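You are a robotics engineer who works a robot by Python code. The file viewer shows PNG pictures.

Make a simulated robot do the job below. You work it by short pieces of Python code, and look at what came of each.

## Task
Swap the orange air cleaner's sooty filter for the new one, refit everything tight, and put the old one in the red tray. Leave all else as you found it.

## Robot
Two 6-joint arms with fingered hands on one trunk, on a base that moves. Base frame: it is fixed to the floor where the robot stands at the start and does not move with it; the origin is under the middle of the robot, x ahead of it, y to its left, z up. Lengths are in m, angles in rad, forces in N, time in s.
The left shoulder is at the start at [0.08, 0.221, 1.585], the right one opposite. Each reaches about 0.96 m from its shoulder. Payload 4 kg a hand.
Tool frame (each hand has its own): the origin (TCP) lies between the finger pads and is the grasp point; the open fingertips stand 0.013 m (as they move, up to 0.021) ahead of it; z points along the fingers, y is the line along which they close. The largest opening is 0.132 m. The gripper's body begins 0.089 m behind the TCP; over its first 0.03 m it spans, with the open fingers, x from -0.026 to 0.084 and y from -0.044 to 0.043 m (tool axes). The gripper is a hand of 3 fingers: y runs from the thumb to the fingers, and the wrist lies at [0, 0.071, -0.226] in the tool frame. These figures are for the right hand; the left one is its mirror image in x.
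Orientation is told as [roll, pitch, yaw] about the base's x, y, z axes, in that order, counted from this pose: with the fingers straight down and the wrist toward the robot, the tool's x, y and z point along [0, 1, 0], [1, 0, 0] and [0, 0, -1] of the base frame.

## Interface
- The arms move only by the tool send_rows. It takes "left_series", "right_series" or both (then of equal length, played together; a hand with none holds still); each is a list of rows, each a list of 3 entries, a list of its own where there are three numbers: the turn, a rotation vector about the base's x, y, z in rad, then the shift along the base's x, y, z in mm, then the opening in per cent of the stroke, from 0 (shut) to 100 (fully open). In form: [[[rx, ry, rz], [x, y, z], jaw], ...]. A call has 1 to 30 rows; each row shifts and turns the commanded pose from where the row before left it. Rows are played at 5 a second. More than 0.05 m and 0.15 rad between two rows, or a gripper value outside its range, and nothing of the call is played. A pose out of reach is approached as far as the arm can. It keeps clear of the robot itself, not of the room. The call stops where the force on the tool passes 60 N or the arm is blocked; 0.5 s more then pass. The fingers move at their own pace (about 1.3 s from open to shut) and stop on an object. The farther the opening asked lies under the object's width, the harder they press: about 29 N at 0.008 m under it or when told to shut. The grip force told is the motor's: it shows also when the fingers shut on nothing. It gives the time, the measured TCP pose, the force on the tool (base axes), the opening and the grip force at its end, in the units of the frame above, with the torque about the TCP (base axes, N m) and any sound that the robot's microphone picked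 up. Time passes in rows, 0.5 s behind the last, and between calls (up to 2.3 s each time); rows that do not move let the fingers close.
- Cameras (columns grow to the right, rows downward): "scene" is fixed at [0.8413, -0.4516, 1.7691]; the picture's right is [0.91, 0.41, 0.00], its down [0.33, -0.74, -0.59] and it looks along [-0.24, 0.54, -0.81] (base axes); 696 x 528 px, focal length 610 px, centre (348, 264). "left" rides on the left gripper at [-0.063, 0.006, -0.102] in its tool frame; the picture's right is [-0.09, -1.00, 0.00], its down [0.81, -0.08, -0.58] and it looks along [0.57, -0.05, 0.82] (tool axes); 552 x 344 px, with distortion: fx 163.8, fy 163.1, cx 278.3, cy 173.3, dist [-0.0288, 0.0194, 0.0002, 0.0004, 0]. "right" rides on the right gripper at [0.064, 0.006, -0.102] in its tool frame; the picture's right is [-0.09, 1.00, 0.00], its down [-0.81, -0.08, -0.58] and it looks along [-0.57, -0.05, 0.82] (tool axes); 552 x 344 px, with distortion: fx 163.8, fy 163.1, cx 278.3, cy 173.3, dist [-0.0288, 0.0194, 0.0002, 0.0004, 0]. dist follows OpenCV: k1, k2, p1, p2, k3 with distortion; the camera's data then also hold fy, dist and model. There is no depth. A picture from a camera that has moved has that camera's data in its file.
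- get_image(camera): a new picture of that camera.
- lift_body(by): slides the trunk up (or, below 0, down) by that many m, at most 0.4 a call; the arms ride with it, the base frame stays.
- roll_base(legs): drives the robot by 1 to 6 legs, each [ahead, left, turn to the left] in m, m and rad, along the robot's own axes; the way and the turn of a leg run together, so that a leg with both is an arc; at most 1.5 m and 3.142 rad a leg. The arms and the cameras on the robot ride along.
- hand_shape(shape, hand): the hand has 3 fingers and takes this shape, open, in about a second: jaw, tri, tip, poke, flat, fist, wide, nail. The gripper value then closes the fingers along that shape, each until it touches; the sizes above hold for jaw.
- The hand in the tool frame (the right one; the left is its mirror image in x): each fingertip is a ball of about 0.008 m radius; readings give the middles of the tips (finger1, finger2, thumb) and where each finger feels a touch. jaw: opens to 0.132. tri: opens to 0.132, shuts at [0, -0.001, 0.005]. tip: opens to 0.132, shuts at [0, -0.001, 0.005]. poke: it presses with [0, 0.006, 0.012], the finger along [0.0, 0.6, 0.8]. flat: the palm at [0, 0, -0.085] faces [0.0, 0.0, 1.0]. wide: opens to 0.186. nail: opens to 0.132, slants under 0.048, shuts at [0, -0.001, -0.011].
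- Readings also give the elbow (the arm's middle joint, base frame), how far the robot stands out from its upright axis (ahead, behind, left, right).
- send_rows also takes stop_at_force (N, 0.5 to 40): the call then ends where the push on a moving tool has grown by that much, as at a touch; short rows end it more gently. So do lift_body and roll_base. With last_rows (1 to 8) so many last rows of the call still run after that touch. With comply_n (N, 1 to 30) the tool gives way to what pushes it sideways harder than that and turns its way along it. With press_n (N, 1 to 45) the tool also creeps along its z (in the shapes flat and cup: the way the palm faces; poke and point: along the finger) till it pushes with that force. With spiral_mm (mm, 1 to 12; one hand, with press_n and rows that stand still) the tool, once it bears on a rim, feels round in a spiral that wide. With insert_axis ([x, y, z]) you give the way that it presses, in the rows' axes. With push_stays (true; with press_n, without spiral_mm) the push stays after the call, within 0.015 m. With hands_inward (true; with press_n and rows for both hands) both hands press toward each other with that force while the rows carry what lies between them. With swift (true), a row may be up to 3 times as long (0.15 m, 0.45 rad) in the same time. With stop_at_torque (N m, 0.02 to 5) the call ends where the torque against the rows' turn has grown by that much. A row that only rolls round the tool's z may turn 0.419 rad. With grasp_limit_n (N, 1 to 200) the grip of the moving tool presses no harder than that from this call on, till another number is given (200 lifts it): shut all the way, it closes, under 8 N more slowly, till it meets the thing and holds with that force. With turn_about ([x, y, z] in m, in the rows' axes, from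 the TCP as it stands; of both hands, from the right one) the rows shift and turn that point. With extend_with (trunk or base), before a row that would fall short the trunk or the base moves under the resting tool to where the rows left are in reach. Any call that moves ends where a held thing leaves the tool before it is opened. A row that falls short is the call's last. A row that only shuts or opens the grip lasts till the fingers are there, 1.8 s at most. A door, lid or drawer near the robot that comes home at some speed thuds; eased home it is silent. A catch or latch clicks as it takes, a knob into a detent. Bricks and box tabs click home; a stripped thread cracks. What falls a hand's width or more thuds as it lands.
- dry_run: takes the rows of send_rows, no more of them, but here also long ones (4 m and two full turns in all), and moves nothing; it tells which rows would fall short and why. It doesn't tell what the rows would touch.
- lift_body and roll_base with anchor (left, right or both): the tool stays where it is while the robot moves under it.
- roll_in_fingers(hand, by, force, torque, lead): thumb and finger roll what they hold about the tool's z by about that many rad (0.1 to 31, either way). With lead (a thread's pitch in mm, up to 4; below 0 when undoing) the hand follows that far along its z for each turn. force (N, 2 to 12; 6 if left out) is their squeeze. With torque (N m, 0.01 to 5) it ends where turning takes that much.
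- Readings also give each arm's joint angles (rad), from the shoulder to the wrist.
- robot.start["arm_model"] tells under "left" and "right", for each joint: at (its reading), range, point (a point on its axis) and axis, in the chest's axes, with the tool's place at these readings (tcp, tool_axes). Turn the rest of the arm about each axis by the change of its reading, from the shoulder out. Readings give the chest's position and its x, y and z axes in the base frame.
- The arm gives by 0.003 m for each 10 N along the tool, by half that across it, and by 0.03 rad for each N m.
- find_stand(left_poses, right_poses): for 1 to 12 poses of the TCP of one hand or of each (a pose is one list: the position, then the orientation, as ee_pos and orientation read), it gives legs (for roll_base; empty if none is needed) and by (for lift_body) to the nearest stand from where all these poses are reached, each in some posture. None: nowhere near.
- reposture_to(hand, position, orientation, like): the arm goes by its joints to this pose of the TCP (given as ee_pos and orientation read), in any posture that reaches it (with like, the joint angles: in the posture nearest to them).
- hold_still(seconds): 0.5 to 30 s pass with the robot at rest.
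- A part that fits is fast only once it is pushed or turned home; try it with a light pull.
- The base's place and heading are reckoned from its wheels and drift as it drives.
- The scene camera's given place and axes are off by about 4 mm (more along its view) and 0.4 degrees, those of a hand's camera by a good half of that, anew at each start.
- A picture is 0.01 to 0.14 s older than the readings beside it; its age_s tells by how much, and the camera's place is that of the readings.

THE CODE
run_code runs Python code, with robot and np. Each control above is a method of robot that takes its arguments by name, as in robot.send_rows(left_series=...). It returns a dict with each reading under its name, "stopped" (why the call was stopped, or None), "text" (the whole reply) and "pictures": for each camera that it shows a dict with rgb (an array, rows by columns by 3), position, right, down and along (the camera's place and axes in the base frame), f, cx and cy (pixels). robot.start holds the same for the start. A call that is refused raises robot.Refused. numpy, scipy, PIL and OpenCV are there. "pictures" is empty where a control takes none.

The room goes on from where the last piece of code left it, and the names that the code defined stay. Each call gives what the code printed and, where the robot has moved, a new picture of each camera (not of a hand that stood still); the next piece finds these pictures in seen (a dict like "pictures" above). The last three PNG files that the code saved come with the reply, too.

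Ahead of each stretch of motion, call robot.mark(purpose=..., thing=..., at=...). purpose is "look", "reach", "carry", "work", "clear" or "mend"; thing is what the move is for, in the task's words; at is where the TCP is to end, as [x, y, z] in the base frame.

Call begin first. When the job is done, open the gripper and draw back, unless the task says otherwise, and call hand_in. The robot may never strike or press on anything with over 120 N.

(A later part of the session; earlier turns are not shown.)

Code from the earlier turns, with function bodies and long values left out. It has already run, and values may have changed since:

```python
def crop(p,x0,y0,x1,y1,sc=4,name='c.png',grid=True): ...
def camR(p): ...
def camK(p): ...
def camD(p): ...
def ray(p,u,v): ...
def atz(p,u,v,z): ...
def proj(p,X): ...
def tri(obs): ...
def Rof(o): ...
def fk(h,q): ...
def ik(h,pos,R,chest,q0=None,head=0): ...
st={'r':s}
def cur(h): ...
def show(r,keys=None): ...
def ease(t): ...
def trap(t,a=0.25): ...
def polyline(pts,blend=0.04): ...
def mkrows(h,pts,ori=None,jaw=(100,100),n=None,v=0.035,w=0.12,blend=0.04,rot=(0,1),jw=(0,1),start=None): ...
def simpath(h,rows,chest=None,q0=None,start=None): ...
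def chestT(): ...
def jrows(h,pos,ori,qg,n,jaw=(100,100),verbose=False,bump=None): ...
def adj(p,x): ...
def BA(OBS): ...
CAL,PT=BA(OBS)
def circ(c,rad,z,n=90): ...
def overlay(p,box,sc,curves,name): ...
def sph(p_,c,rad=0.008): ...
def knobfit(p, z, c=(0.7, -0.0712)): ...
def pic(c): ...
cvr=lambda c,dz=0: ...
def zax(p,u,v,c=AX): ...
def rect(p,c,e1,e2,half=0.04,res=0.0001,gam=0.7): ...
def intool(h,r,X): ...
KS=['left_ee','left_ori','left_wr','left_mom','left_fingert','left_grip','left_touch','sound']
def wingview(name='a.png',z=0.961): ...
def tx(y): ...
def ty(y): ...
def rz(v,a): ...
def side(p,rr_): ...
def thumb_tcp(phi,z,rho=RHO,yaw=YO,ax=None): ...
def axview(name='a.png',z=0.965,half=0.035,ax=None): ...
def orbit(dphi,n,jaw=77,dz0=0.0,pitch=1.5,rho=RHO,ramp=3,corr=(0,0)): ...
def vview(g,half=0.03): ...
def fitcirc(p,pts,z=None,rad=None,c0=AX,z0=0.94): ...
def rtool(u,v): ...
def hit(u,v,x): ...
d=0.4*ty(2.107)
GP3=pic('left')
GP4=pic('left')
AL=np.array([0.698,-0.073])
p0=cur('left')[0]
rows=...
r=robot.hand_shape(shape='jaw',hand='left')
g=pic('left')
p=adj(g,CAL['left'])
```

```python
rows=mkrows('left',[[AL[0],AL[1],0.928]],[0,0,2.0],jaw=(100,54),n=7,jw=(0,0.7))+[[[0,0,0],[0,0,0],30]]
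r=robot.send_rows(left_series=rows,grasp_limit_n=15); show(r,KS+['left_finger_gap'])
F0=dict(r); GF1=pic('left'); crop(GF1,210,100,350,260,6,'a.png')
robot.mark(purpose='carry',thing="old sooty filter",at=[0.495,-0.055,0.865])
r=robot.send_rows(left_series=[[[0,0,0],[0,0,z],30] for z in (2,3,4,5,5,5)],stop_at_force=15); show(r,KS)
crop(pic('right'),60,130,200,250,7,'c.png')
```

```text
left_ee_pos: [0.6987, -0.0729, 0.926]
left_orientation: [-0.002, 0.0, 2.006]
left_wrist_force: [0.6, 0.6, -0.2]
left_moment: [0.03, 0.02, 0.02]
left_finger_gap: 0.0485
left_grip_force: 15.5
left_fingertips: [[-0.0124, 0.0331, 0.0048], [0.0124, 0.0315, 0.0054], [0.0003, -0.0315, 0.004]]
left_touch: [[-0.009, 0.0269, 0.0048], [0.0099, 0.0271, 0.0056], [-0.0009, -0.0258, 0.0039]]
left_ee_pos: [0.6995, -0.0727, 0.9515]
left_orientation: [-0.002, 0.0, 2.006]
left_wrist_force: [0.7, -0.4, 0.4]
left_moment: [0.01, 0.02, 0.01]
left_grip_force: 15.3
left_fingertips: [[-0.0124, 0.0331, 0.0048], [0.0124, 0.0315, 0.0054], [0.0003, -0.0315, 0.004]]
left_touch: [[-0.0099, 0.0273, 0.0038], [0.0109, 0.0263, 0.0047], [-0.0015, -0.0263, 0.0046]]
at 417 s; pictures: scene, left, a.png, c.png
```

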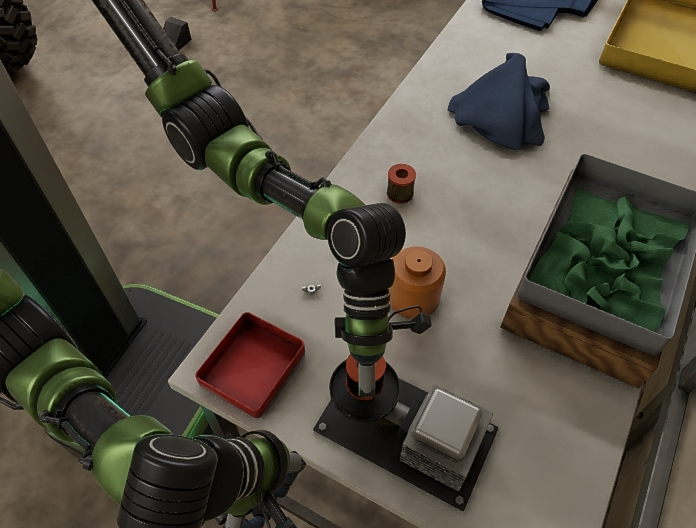

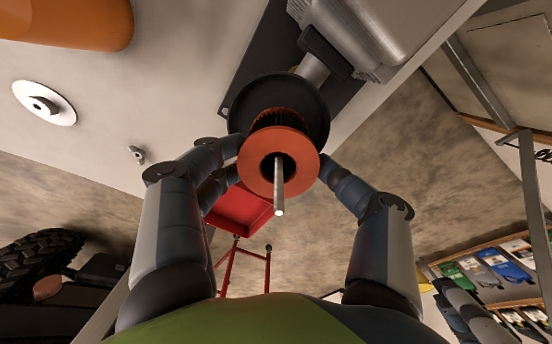

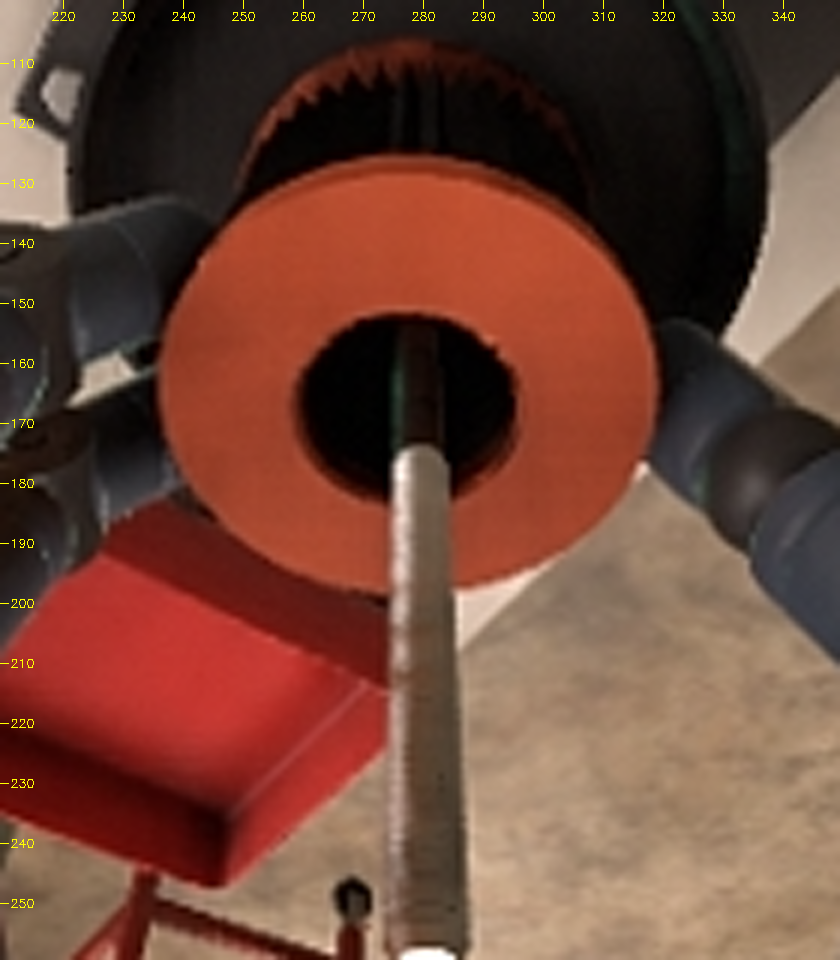

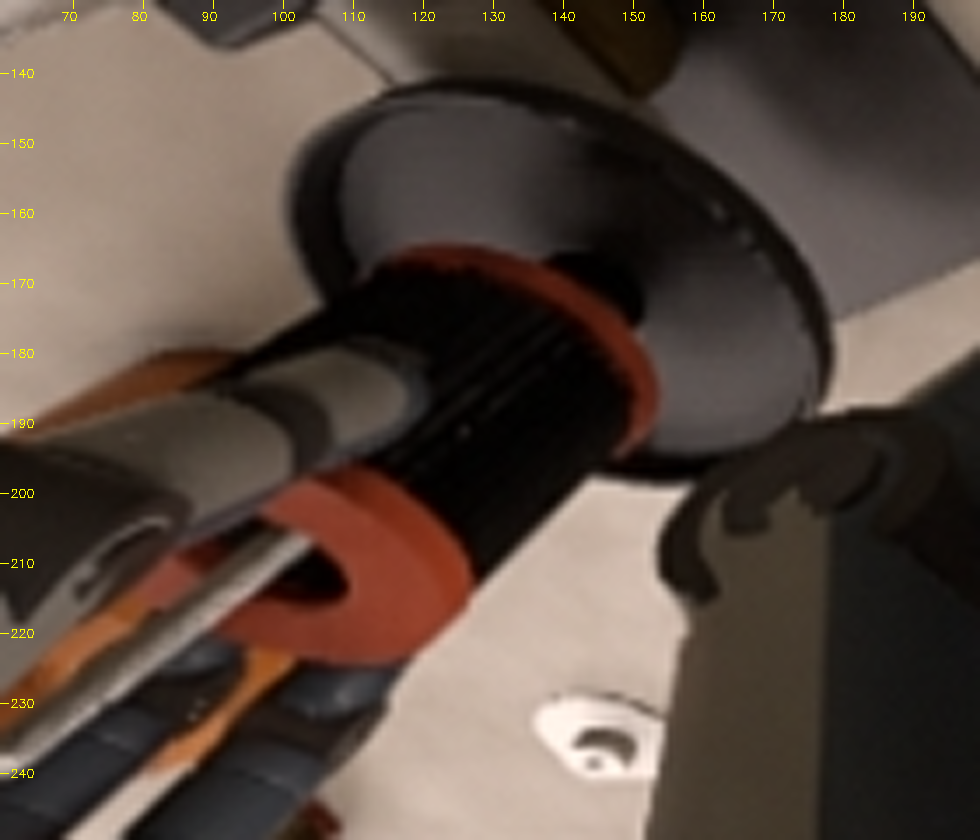

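```python
sc=adj(seen['scene'],CAL['scene'])
T4=np.array([atz(sc,u,v,0.831) for u,v in [(246,311),(306,342.5),(257,418),(194,379)]]); print(T4.round(3)); TC=T4.mean(0); print(TC)
p0=cur('left')[0]
rows=mkrows('left',[[p0[0],p0[1],1.085],[TC[0],TC[1],1.085],[TC[0],TC[1],0.878]],None,jaw=30,n=22,blend=0.04)
P=p0+np.cumsum([x[1] for x in rows],0)/1000; print(P[3:10].round(3))
print(robot.dry_run(left_series=rows)['text'].split('\n')[0])
```

```text
[[ 0.439 -0.001  0.831]
 [ 0.567 -0.015  0.831]
 [ 0.556 -0.17   0.831]
 [ 0.426 -0.153  0.831]]
[ 0.49711861 -0.08465029  0.831     ]
[[ 0.7   -0.073  0.997]
 [ 0.7   -0.073  1.022]
 [ 0.699 -0.073  1.053]
 [ 0.685 -0.074  1.079]
 [ 0.655 -0.075  1.085]
 [ 0.624 -0.077  1.085]
 [ 0.593 -0.079  1.085]]
every row is in reach
at 417 s; pictures: scene
```

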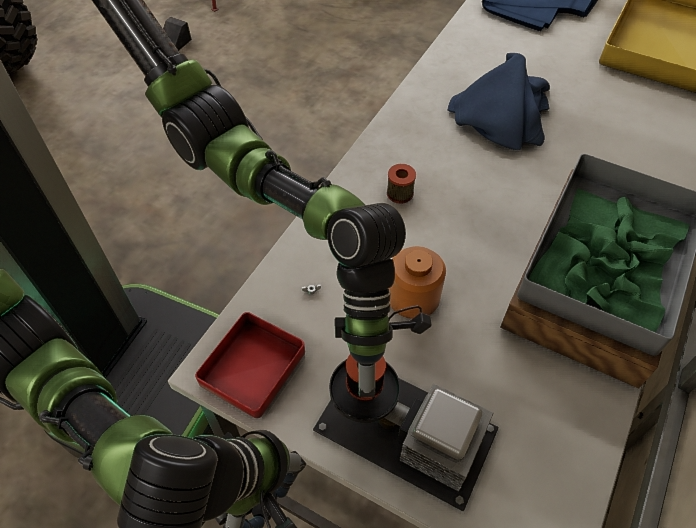

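```python
rows=mkrows('left',[[p0[0],p0[1],1.09],[0.57,-0.08,1.075],[TC[0],TC[1],0.99],[TC[0],TC[1],0.876]],None,jaw=30,n=20,blend=0.04)
r=robot.send_rows(left_series=rows); show(r,KS)
if not r['stopped']:
    r=robot.send_rows(left_series=[[[0,0,0],[0,0,-3],30]]*11,stop_at_force=2.5); show(r,KS)
F1=dict(r)
crop(pic('right'),90,130,200,240,9,'c.png'); crop(pic('scene'),325,340,405,425,11,'b.png')
```

```text
left_ee_pos: [0.4968, -0.0858, 0.8758]
left_orientation: [0.005, 0.0, 2.005]
left_wrist_force: [-0.3, 0.5, -1.2]
left_moment: [0.02, 0.0, -0.01]
left_grip_force: 14.6
left_fingertips: [[-0.0114, 0.0325, 0.0053], [0.0124, 0.0315, 0.0054], [0.0003, -0.0315, 0.004]]
left_touch: [[-0.0096, 0.0272, 0.0052], [0.0113, 0.0262, 0.0046], [-0.0009, -0.0263, 0.0035]]
left_ee_pos: [0.4959, -0.085, 0.8565]
left_orientation: [0.005, 0.0, 2.007]
left_wrist_force: [-0.9, 0.1, 0.6]
left_moment: [0.02, 0.01, -0.02]
left_grip_force: 14.7
left_fingertips: [[-0.0114, 0.0325, 0.0053], [0.0111, 0.0309, 0.0051], [0.0, -0.0331, 0.0044]]
left_touch: [[-0.0107, 0.0274, 0.0051], [0.0094, 0.0263, 0.0047], [-0.0011, -0.0272, 0.0039]]
STOPPED stopped in row 9 (left hand): the force on the tool changed by as much as was asked; the commanded pose now lies on the row's line, as far along as the tool got
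at 424 s; pictures: scene, left, c.png, b.png
```

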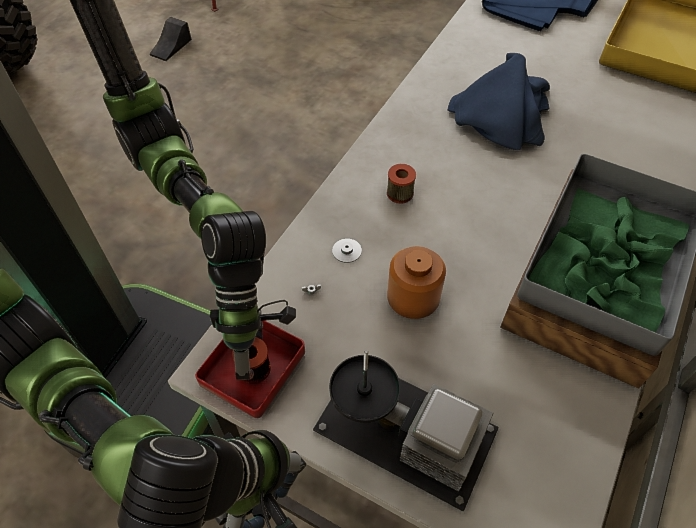

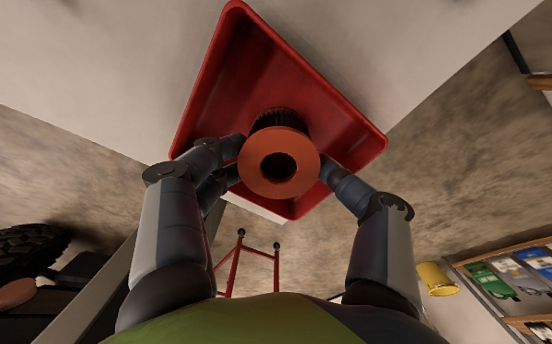

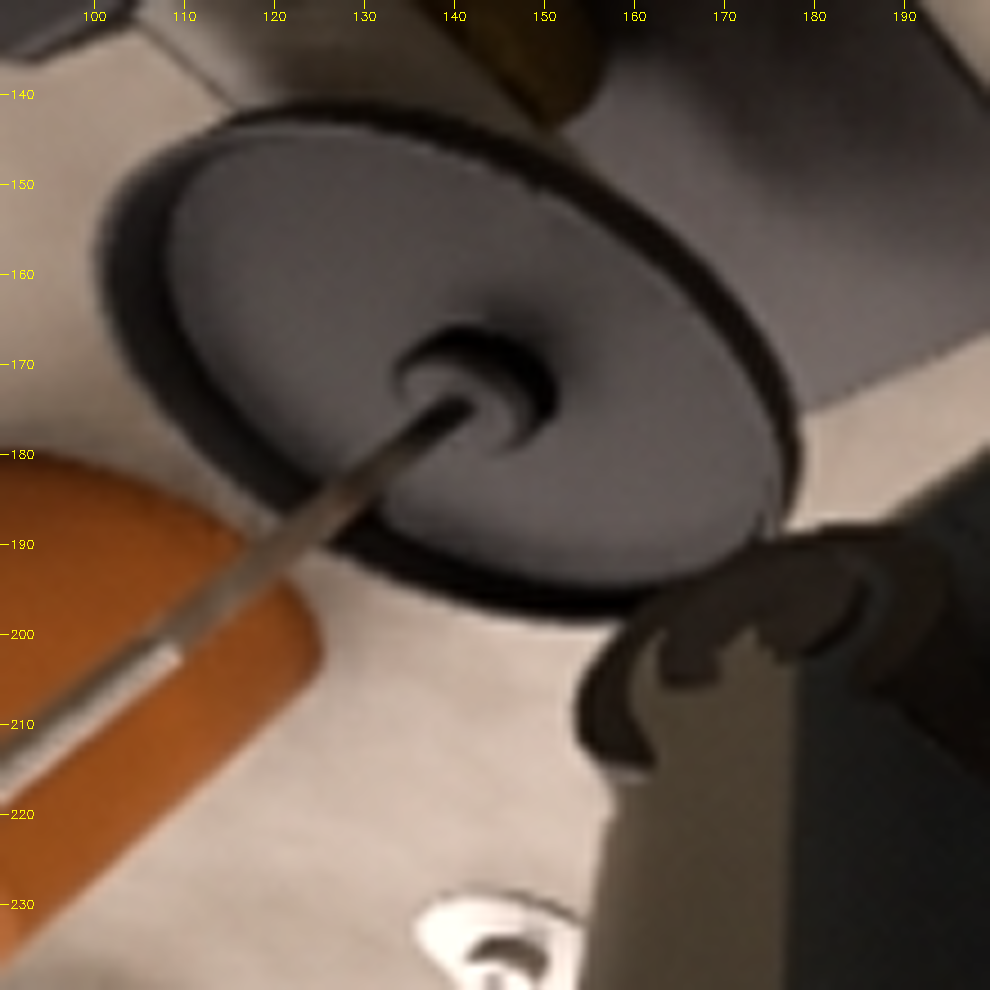

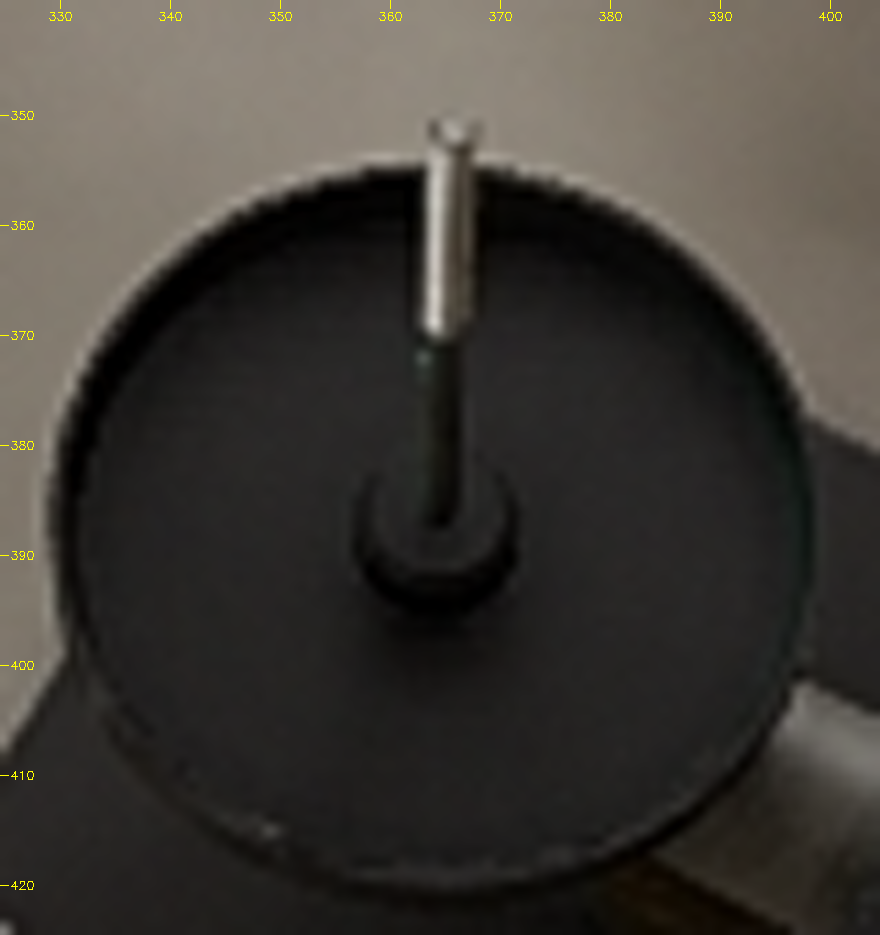

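```python
NF=np.array([0.5805,0.4025])
robot.mark(purpose='reach',thing="new filter",at=[NF[0],NF[1],0.854])
p0=cur('left')[0]
rows=[[[0,0,0],[0,0,0],60]]+mkrows('left',[[p0[0],p0[1],0.94],[NF[0],NF[1],0.94],[NF[0],NF[1],0.89]],[0,0,2.0],jaw=(60,64),n=22,blend=0.04)
print(max(np.linalg.norm(x[1]) for x in rows),robot.dry_run(left_series=rows)['text'].split('\n')[0])
r=robot.send_rows(left_series=rows); show(r,KS)
g=pic('left'); p=adj(g,CAL['left'])
overlay(p,(225,85,335,195),8,[circ(NF,0.029,0.8625),circ(NF,0.0125,0.8625,40)],'a.png')
```

```text
36.583416086157726 every row is in reach
left_ee_pos: [0.5819, 0.4012, 0.8902]
left_orientation: [-0.001, 0.007, 1.996]
left_wrist_force: [0.0, 0.2, -0.4]
left_moment: [0.01, 0.0, -0.01]
left_grip_force: 0.0
left_fingertips: [[-0.0121, 0.0505, 0.0049], [0.012, 0.0486, 0.0051], [-0.0001, -0.0503, 0.0042]]
at 431 s; pictures: scene, left, a.png
```

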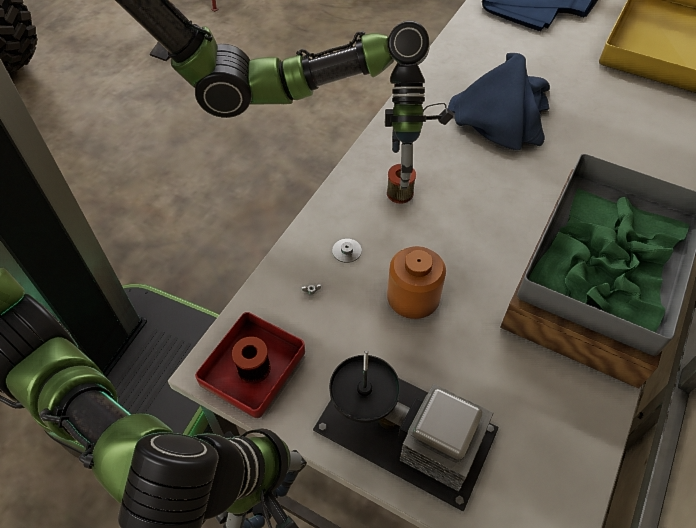

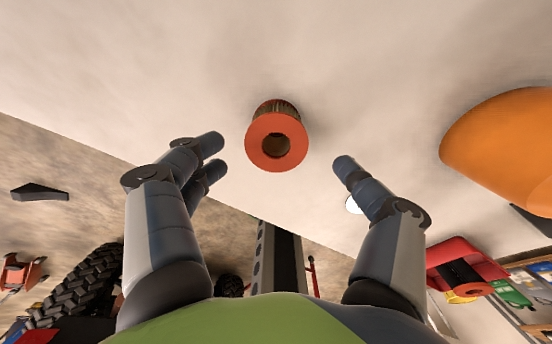

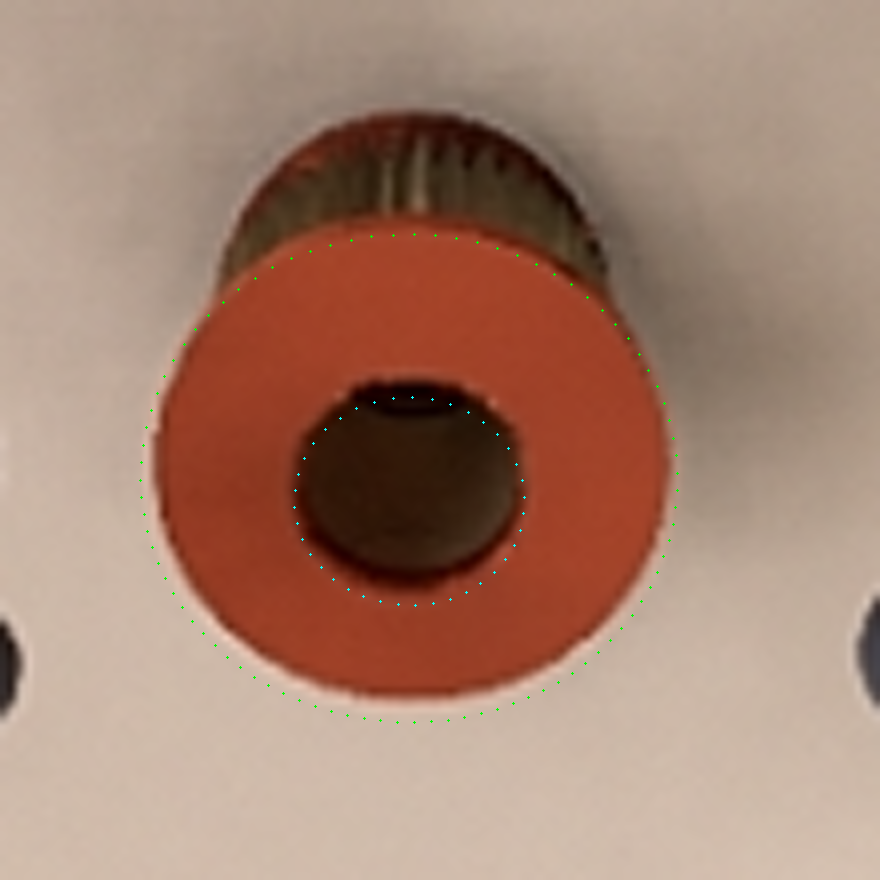

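```python
X=atz(p,276.1,145.2,0.860); print(X)
rows=mkrows('left',[[X[0],X[1],0.8525]],[0,0,2.0],jaw=(64,54),n=5)+[[[0,0,0],[0,0,0],30]]
r=robot.send_rows(left_series=rows,grasp_limit_n=15); show(r,KS+['left_finger_gap'])
GF2=pic('left'); crop(GF2,210,100,350,260,6,'a.png'); F2=dict(r)
robot.mark(purpose='carry',thing="new filter",at=[0.6988,-0.0728,0.926])
p0=cur('left')[0]
rows=mkrows('left',[[p0[0],p0[1],0.93],[0.63,0.2,1.04],[0.68,0.0,1.085],[0.6988,-0.0728,1.08]],[0,0,2.0],jaw=30,n=24,blend=0.06)
print(max(np.linalg.norm(x[1]) for x in rows),robot.dry_run(left_series=rows)['text'].split('\n')[0])
```

```text
[0.58180682 0.40285677 0.86      ]
left_ee_pos: [0.5811, 0.4025, 0.8521]
left_orientation: [0.002, -0.005, 1.998]
left_wrist_force: [0.2, 0.8, -0.3]
left_moment: [-0.02, 0.0, 0.0]
left_finger_gap: 0.0493
left_grip_force: 14.9
left_fingertips: [[-0.0114, 0.0337, 0.0048], [0.0121, 0.0337, 0.0048], [-0.0002, -0.0313, 0.0038]]
left_touch: [[-0.0089, 0.0285, 0.005], [0.0088, 0.0281, 0.0052], [-0.0001, -0.0256, 0.0033]]
32.84504815087227 every row is in reach
at 433 s; pictures: scene, left, a.png
```

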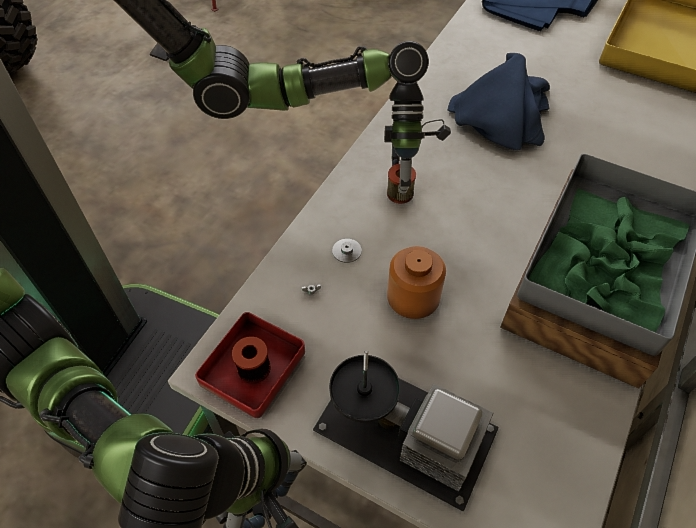

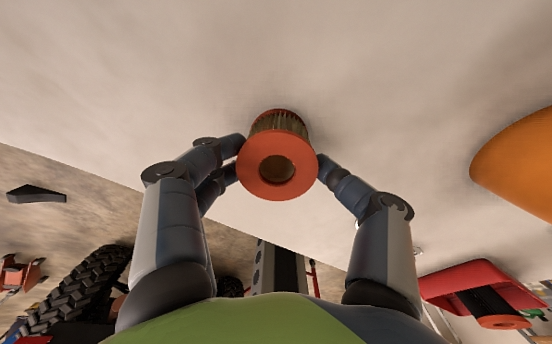

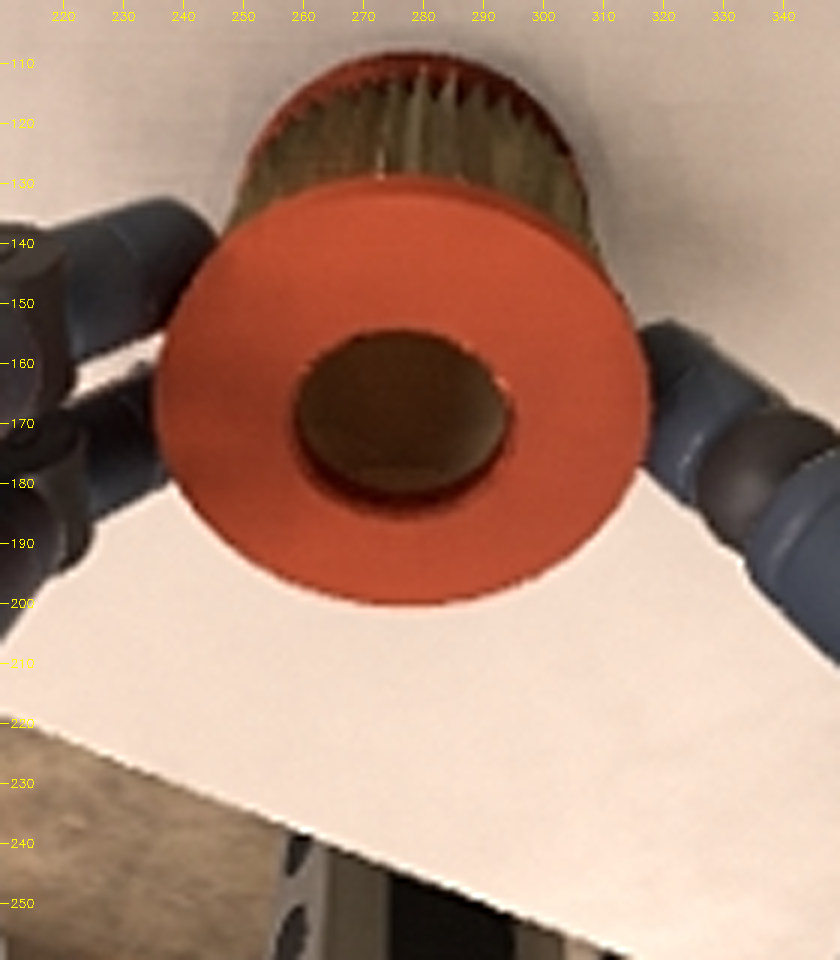

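```python
r=robot.send_rows(left_series=rows); show(r,KS)
crop(pic('right'),0,130,200,290,5,'c.png')
g=pic('left'); crop(g,210,70,350,230,6,'a.png')
```

```text
left_ee_pos: [0.7022, -0.0729, 1.0794]
left_orientation: [-0.009, 0.001, 2.0]
left_wrist_force: [-1.0, -0.2, -0.1]
left_moment: [-0.01, -0.03, 0.02]
left_grip_force: 14.5
left_fingertips: [[-0.0114, 0.0337, 0.0048], [0.0121, 0.0337, 0.0048], [-0.0002, -0.0313, 0.0038]]
left_touch: [[-0.0092, 0.0282, 0.005], [0.0097, 0.0277, 0.0048], [0.0001, -0.0249, 0.0034]]
at 439 s; pictures: scene, left, c.png, a.png
```

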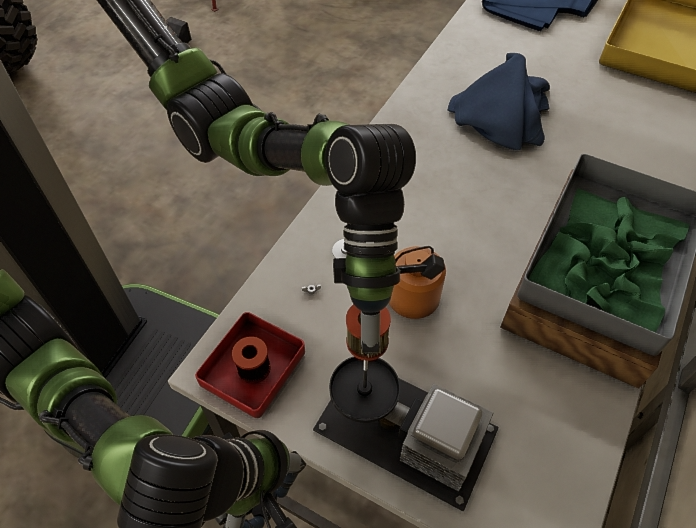

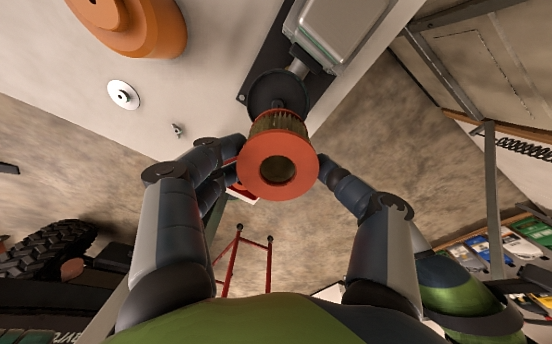

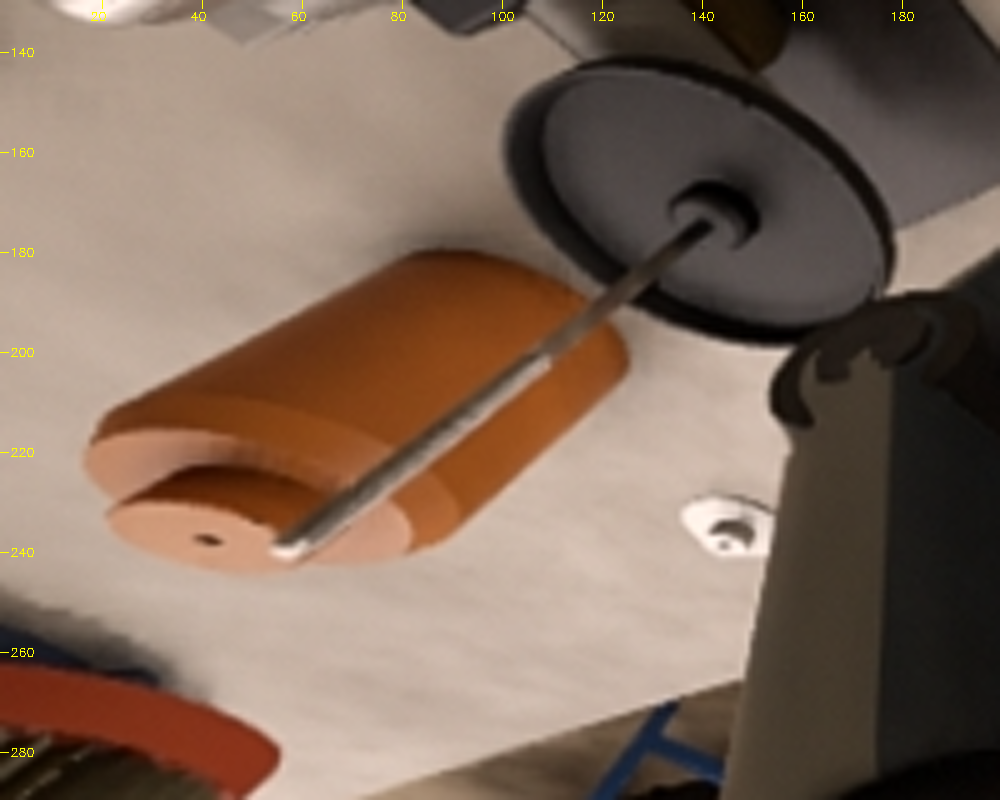

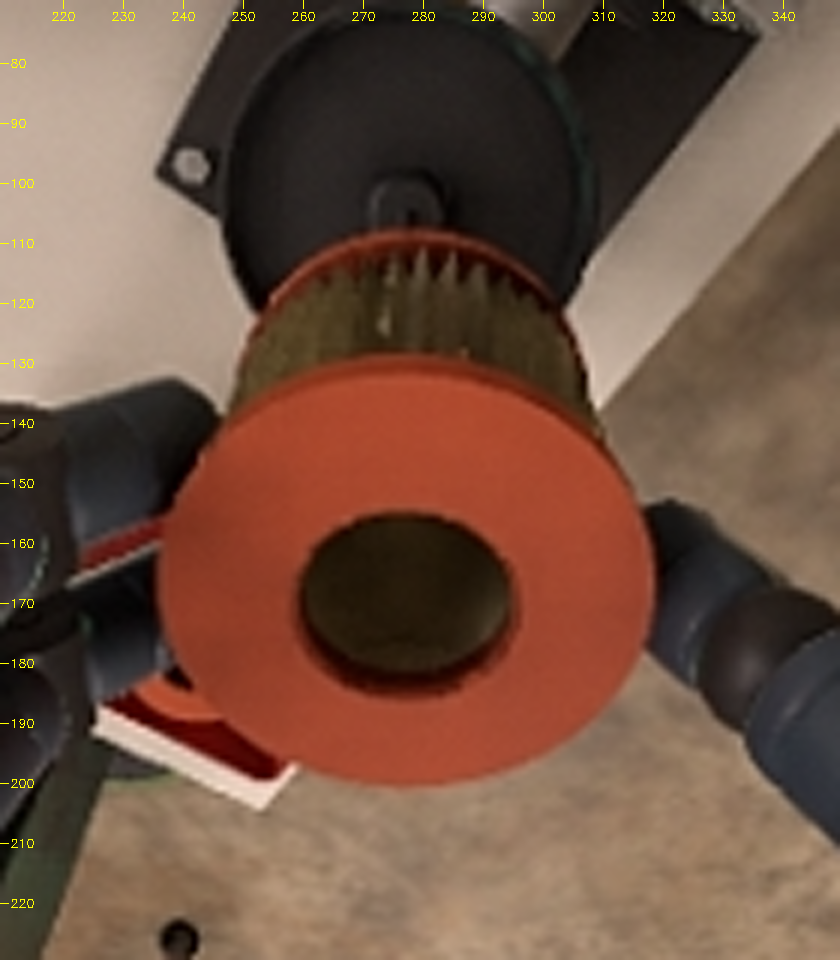

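```python
p0=cur('left')[0]
rows=mkrows('left',[[0.7008,-0.0725,0.947]],[-0.004,0,2.0],jaw=30,n=10)
r=robot.send_rows(left_series=rows); show(r,KS)
g=pic('left'); crop(g,210,100,350,260,6,'a.png'); p=adj(g,CAL['left'])
crop(pic('right'),60,130,200,250,7,'c.png')
```

```text
left_ee_pos: [0.7008, -0.0728, 0.9454]
left_orientation: [0.001, -0.002, 2.005]
left_wrist_force: [1.0, 0.1, -0.3]
left_moment: [0.01, -0.03, -0.04]
left_grip_force: 15.4
left_fingertips: [[-0.0114, 0.0337, 0.0048], [0.0121, 0.0337, 0.0048], [-0.0002, -0.0313, 0.0038]]
left_touch: [[-0.0093, 0.0281, 0.0054], [0.009, 0.0283, 0.0045], [0.0, -0.0251, 0.0028]]
at 442 s; pictures: scene, left, a.png, c.png
```

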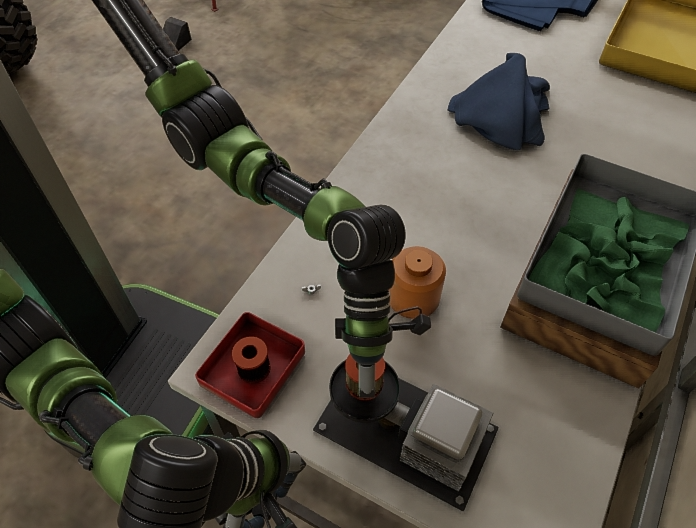

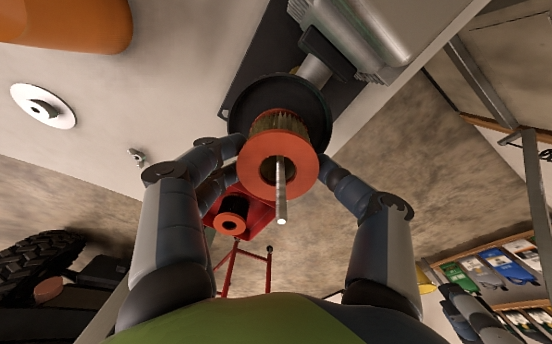

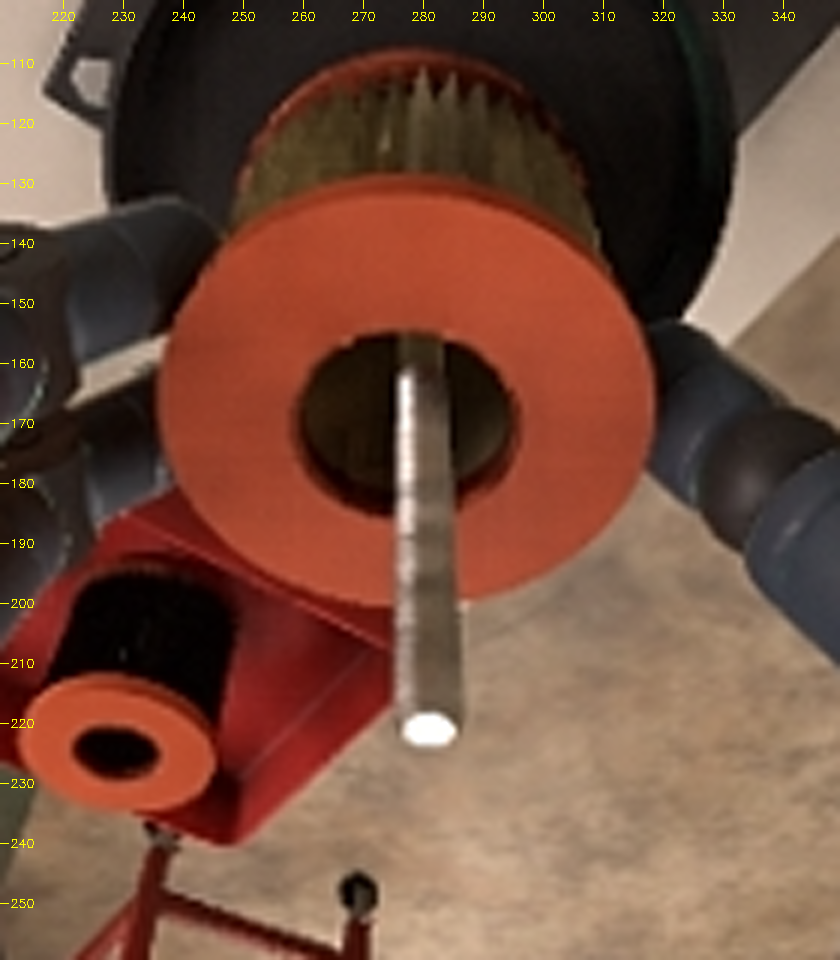

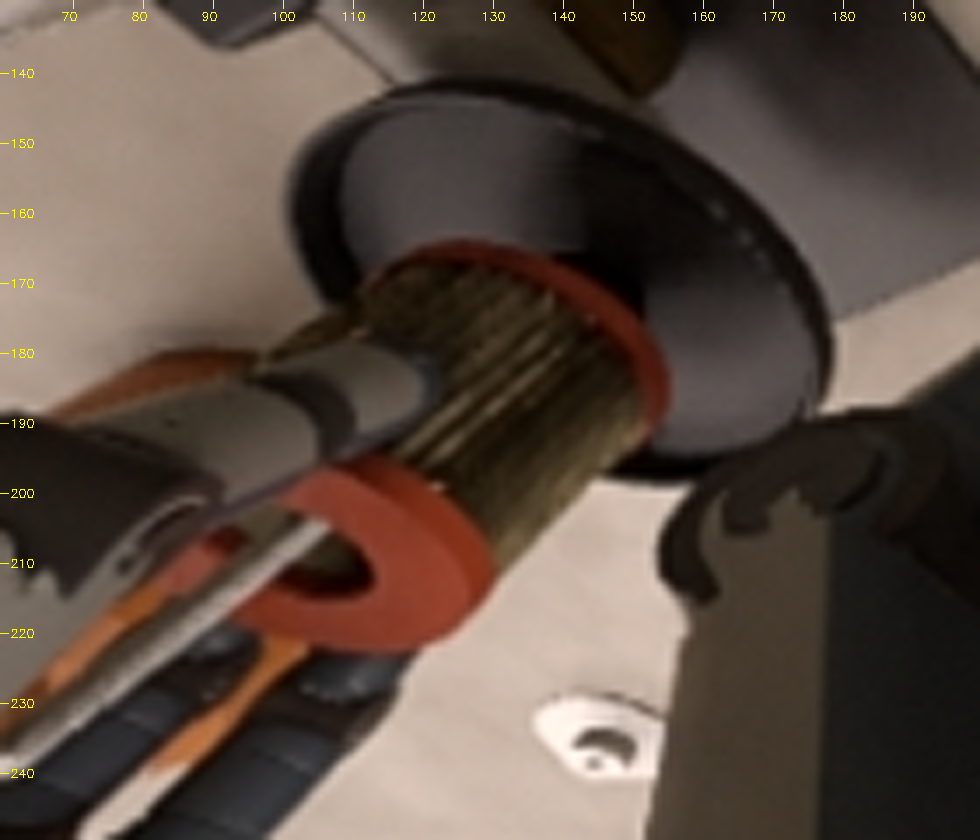

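```python
o1=intool('left',r,atz(p,281,221,0.9968)); o2=intool('left',r,atz(p,277,170.3,0.9454+0.0095)); print(o1.round(4),o2.round(4))
pf=adj(GF1,CAL['left']); print(intool('left',F0,atz(pf,280.7,260,0.9968)).round(4),intool('left',F0,atz(pf,277.3,167.6,0.9345)).round(4))
d=cur('left')[1]@np.array([np.clip(o1[0]-o2[0],-0.001,0.001),-0.002,0])*1000
rows=[[[0,0,0],[d[0]/2,d[1]/2,-2],30]]*2+[[[0,0,0],[0,0,-2.5],30]]*11
r=robot.send_rows(left_series=rows,stop_at_force=7); show(r,KS)
g=pic('left'); crop(g,210,100,350,270,6,'a.png')
crop(pic('right'),60,130,200,250,7,'c.png')
```

```text
[ 0.003   0.0008 -0.0514] [ 0.0017  0.0031 -0.0095]
[-0.0007 -0.0005 -0.0708] [-0.0013  0.0011 -0.0085]
left_ee_pos: [0.6979, -0.0741, 0.9246]
left_orientation: [0.003, -0.003, 2.006]
left_wrist_force: [0.3, 1.1, 0.6]
left_moment: [0.07, -0.02, -0.02]
left_grip_force: 14.2
left_fingertips: [[-0.0121, 0.0318, 0.005], [0.013, 0.0324, 0.0038], [-0.0002, -0.0312, 0.0035]]
left_touch: [[-0.0093, 0.0272, 0.0056], [0.0094, 0.0268, 0.0044], [0.0001, -0.0257, 0.0026]]
STOPPED stopped in row 13 (left hand): the force on the tool changed by as much as was asked; the commanded pose now lies on the row's line, as far along as the tool got
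at 445 s; pictures: scene, left, a.png, c.png
```

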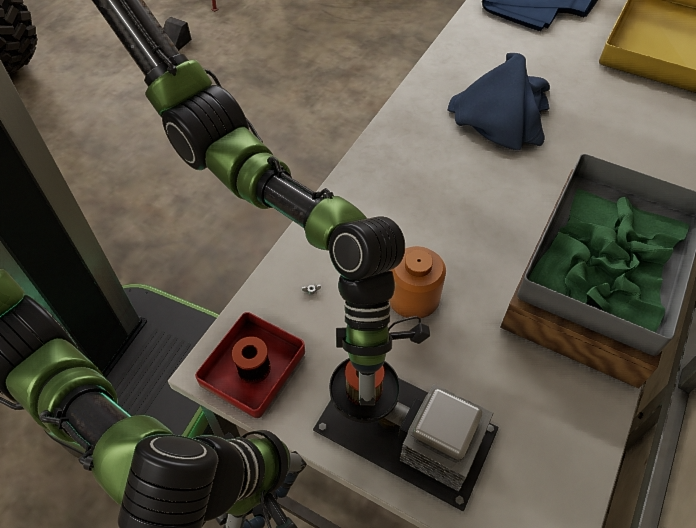

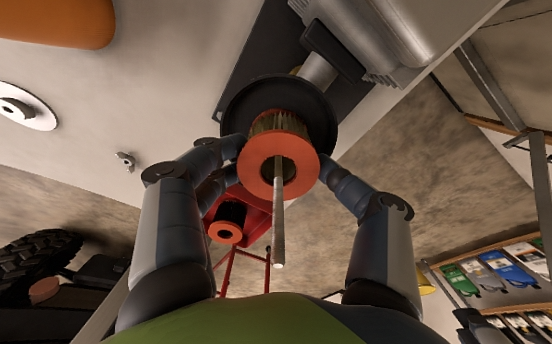

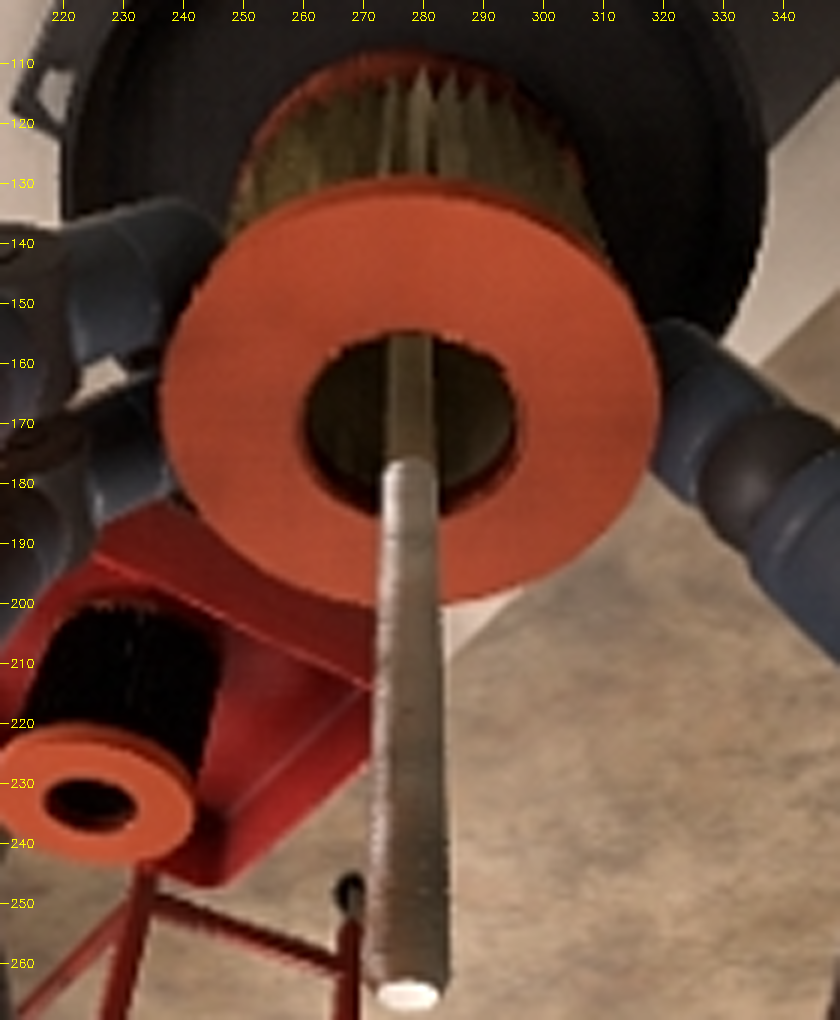

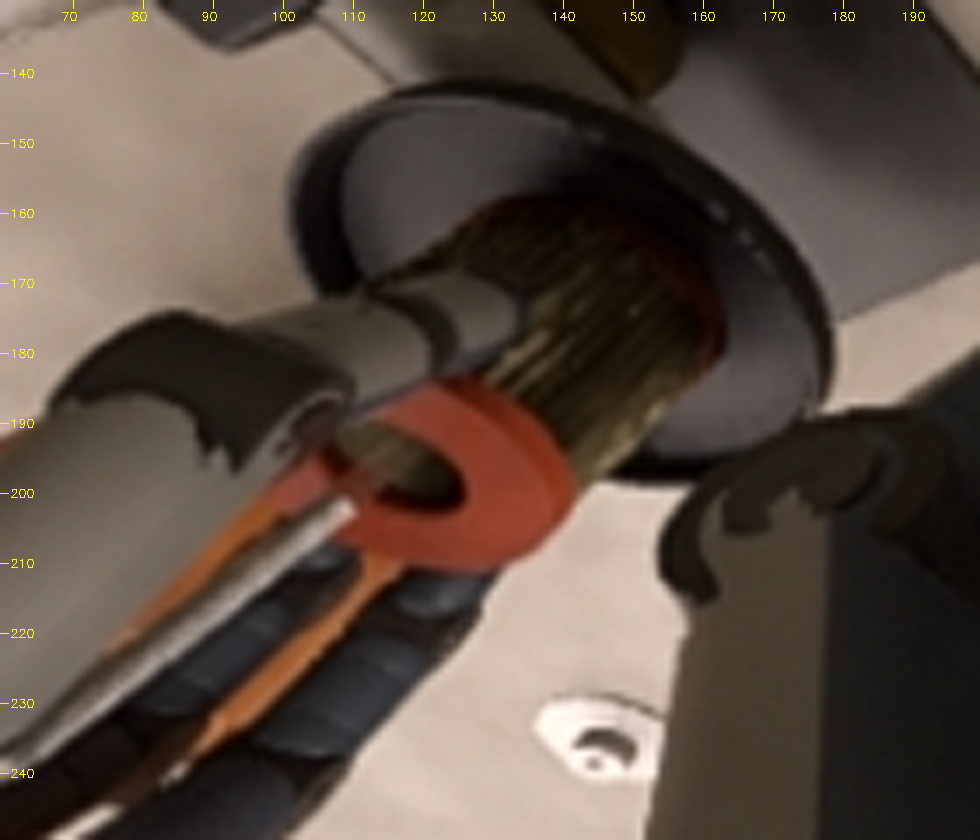

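```python
robot.mark(purpose='reach',thing="filter's retaining plate",at=[0.539,0.214,0.802])
p0=cur('left')[0]
rows=[[[0,0,0],[0,0,0],62]]+mkrows('left',[[p0[0],p0[1],1.045],[0.62,0.07,1.03],[0.539,0.214,0.93],[0.539,0.214,0.86]],[-0.002,-0.033,2.107],jaw=(62,100),n=22,blend=0.04,jw=(0.5,1))
print(max(np.linalg.norm(x[1]) for x in rows),robot.dry_run(left_series=rows)['text'].split('\n')[0])
r=robot.send_rows(left_series=rows); show(r,['left_ee'])
r=robot.hand_shape(shape='nail',hand='left'); show(r,['left_ee'])
rows=mkrows('left',[[0.539,0.214,0.815]],[-0.002,-0.033,2.107],jaw=(60,23),n=7,jw=(0,0.5))
r=robot.send_rows(left_series=rows); show(r,KS)
g=pic('left'); crop(g,220,105,340,225,8,'a.png'); p=adj(g,CAL['left'])
crop(pic('scene'),325,340,405,425,11,'b.png')
```

```text
31.750040981625112 every row is in reach
left_ee_pos: [0.5396, 0.2154, 0.8608]
left_ee_pos: [0.5396, 0.2153, 0.8609]
left_ee_pos: [0.539, 0.2147, 0.816]
left_orientation: [-0.001, -0.034, 2.103]
left_wrist_force: [0.6, 0.7, 0.9]
left_moment: [0.03, 0.02, 0.01]
left_grip_force: 4.7
left_fingertips: [[-0.0124, 0.0248, -0.0105], [0.0126, 0.0245, -0.0109], [0.0, -0.0262, -0.0131]]
at 454 s; pictures: scene, left, a.png, b.png
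```

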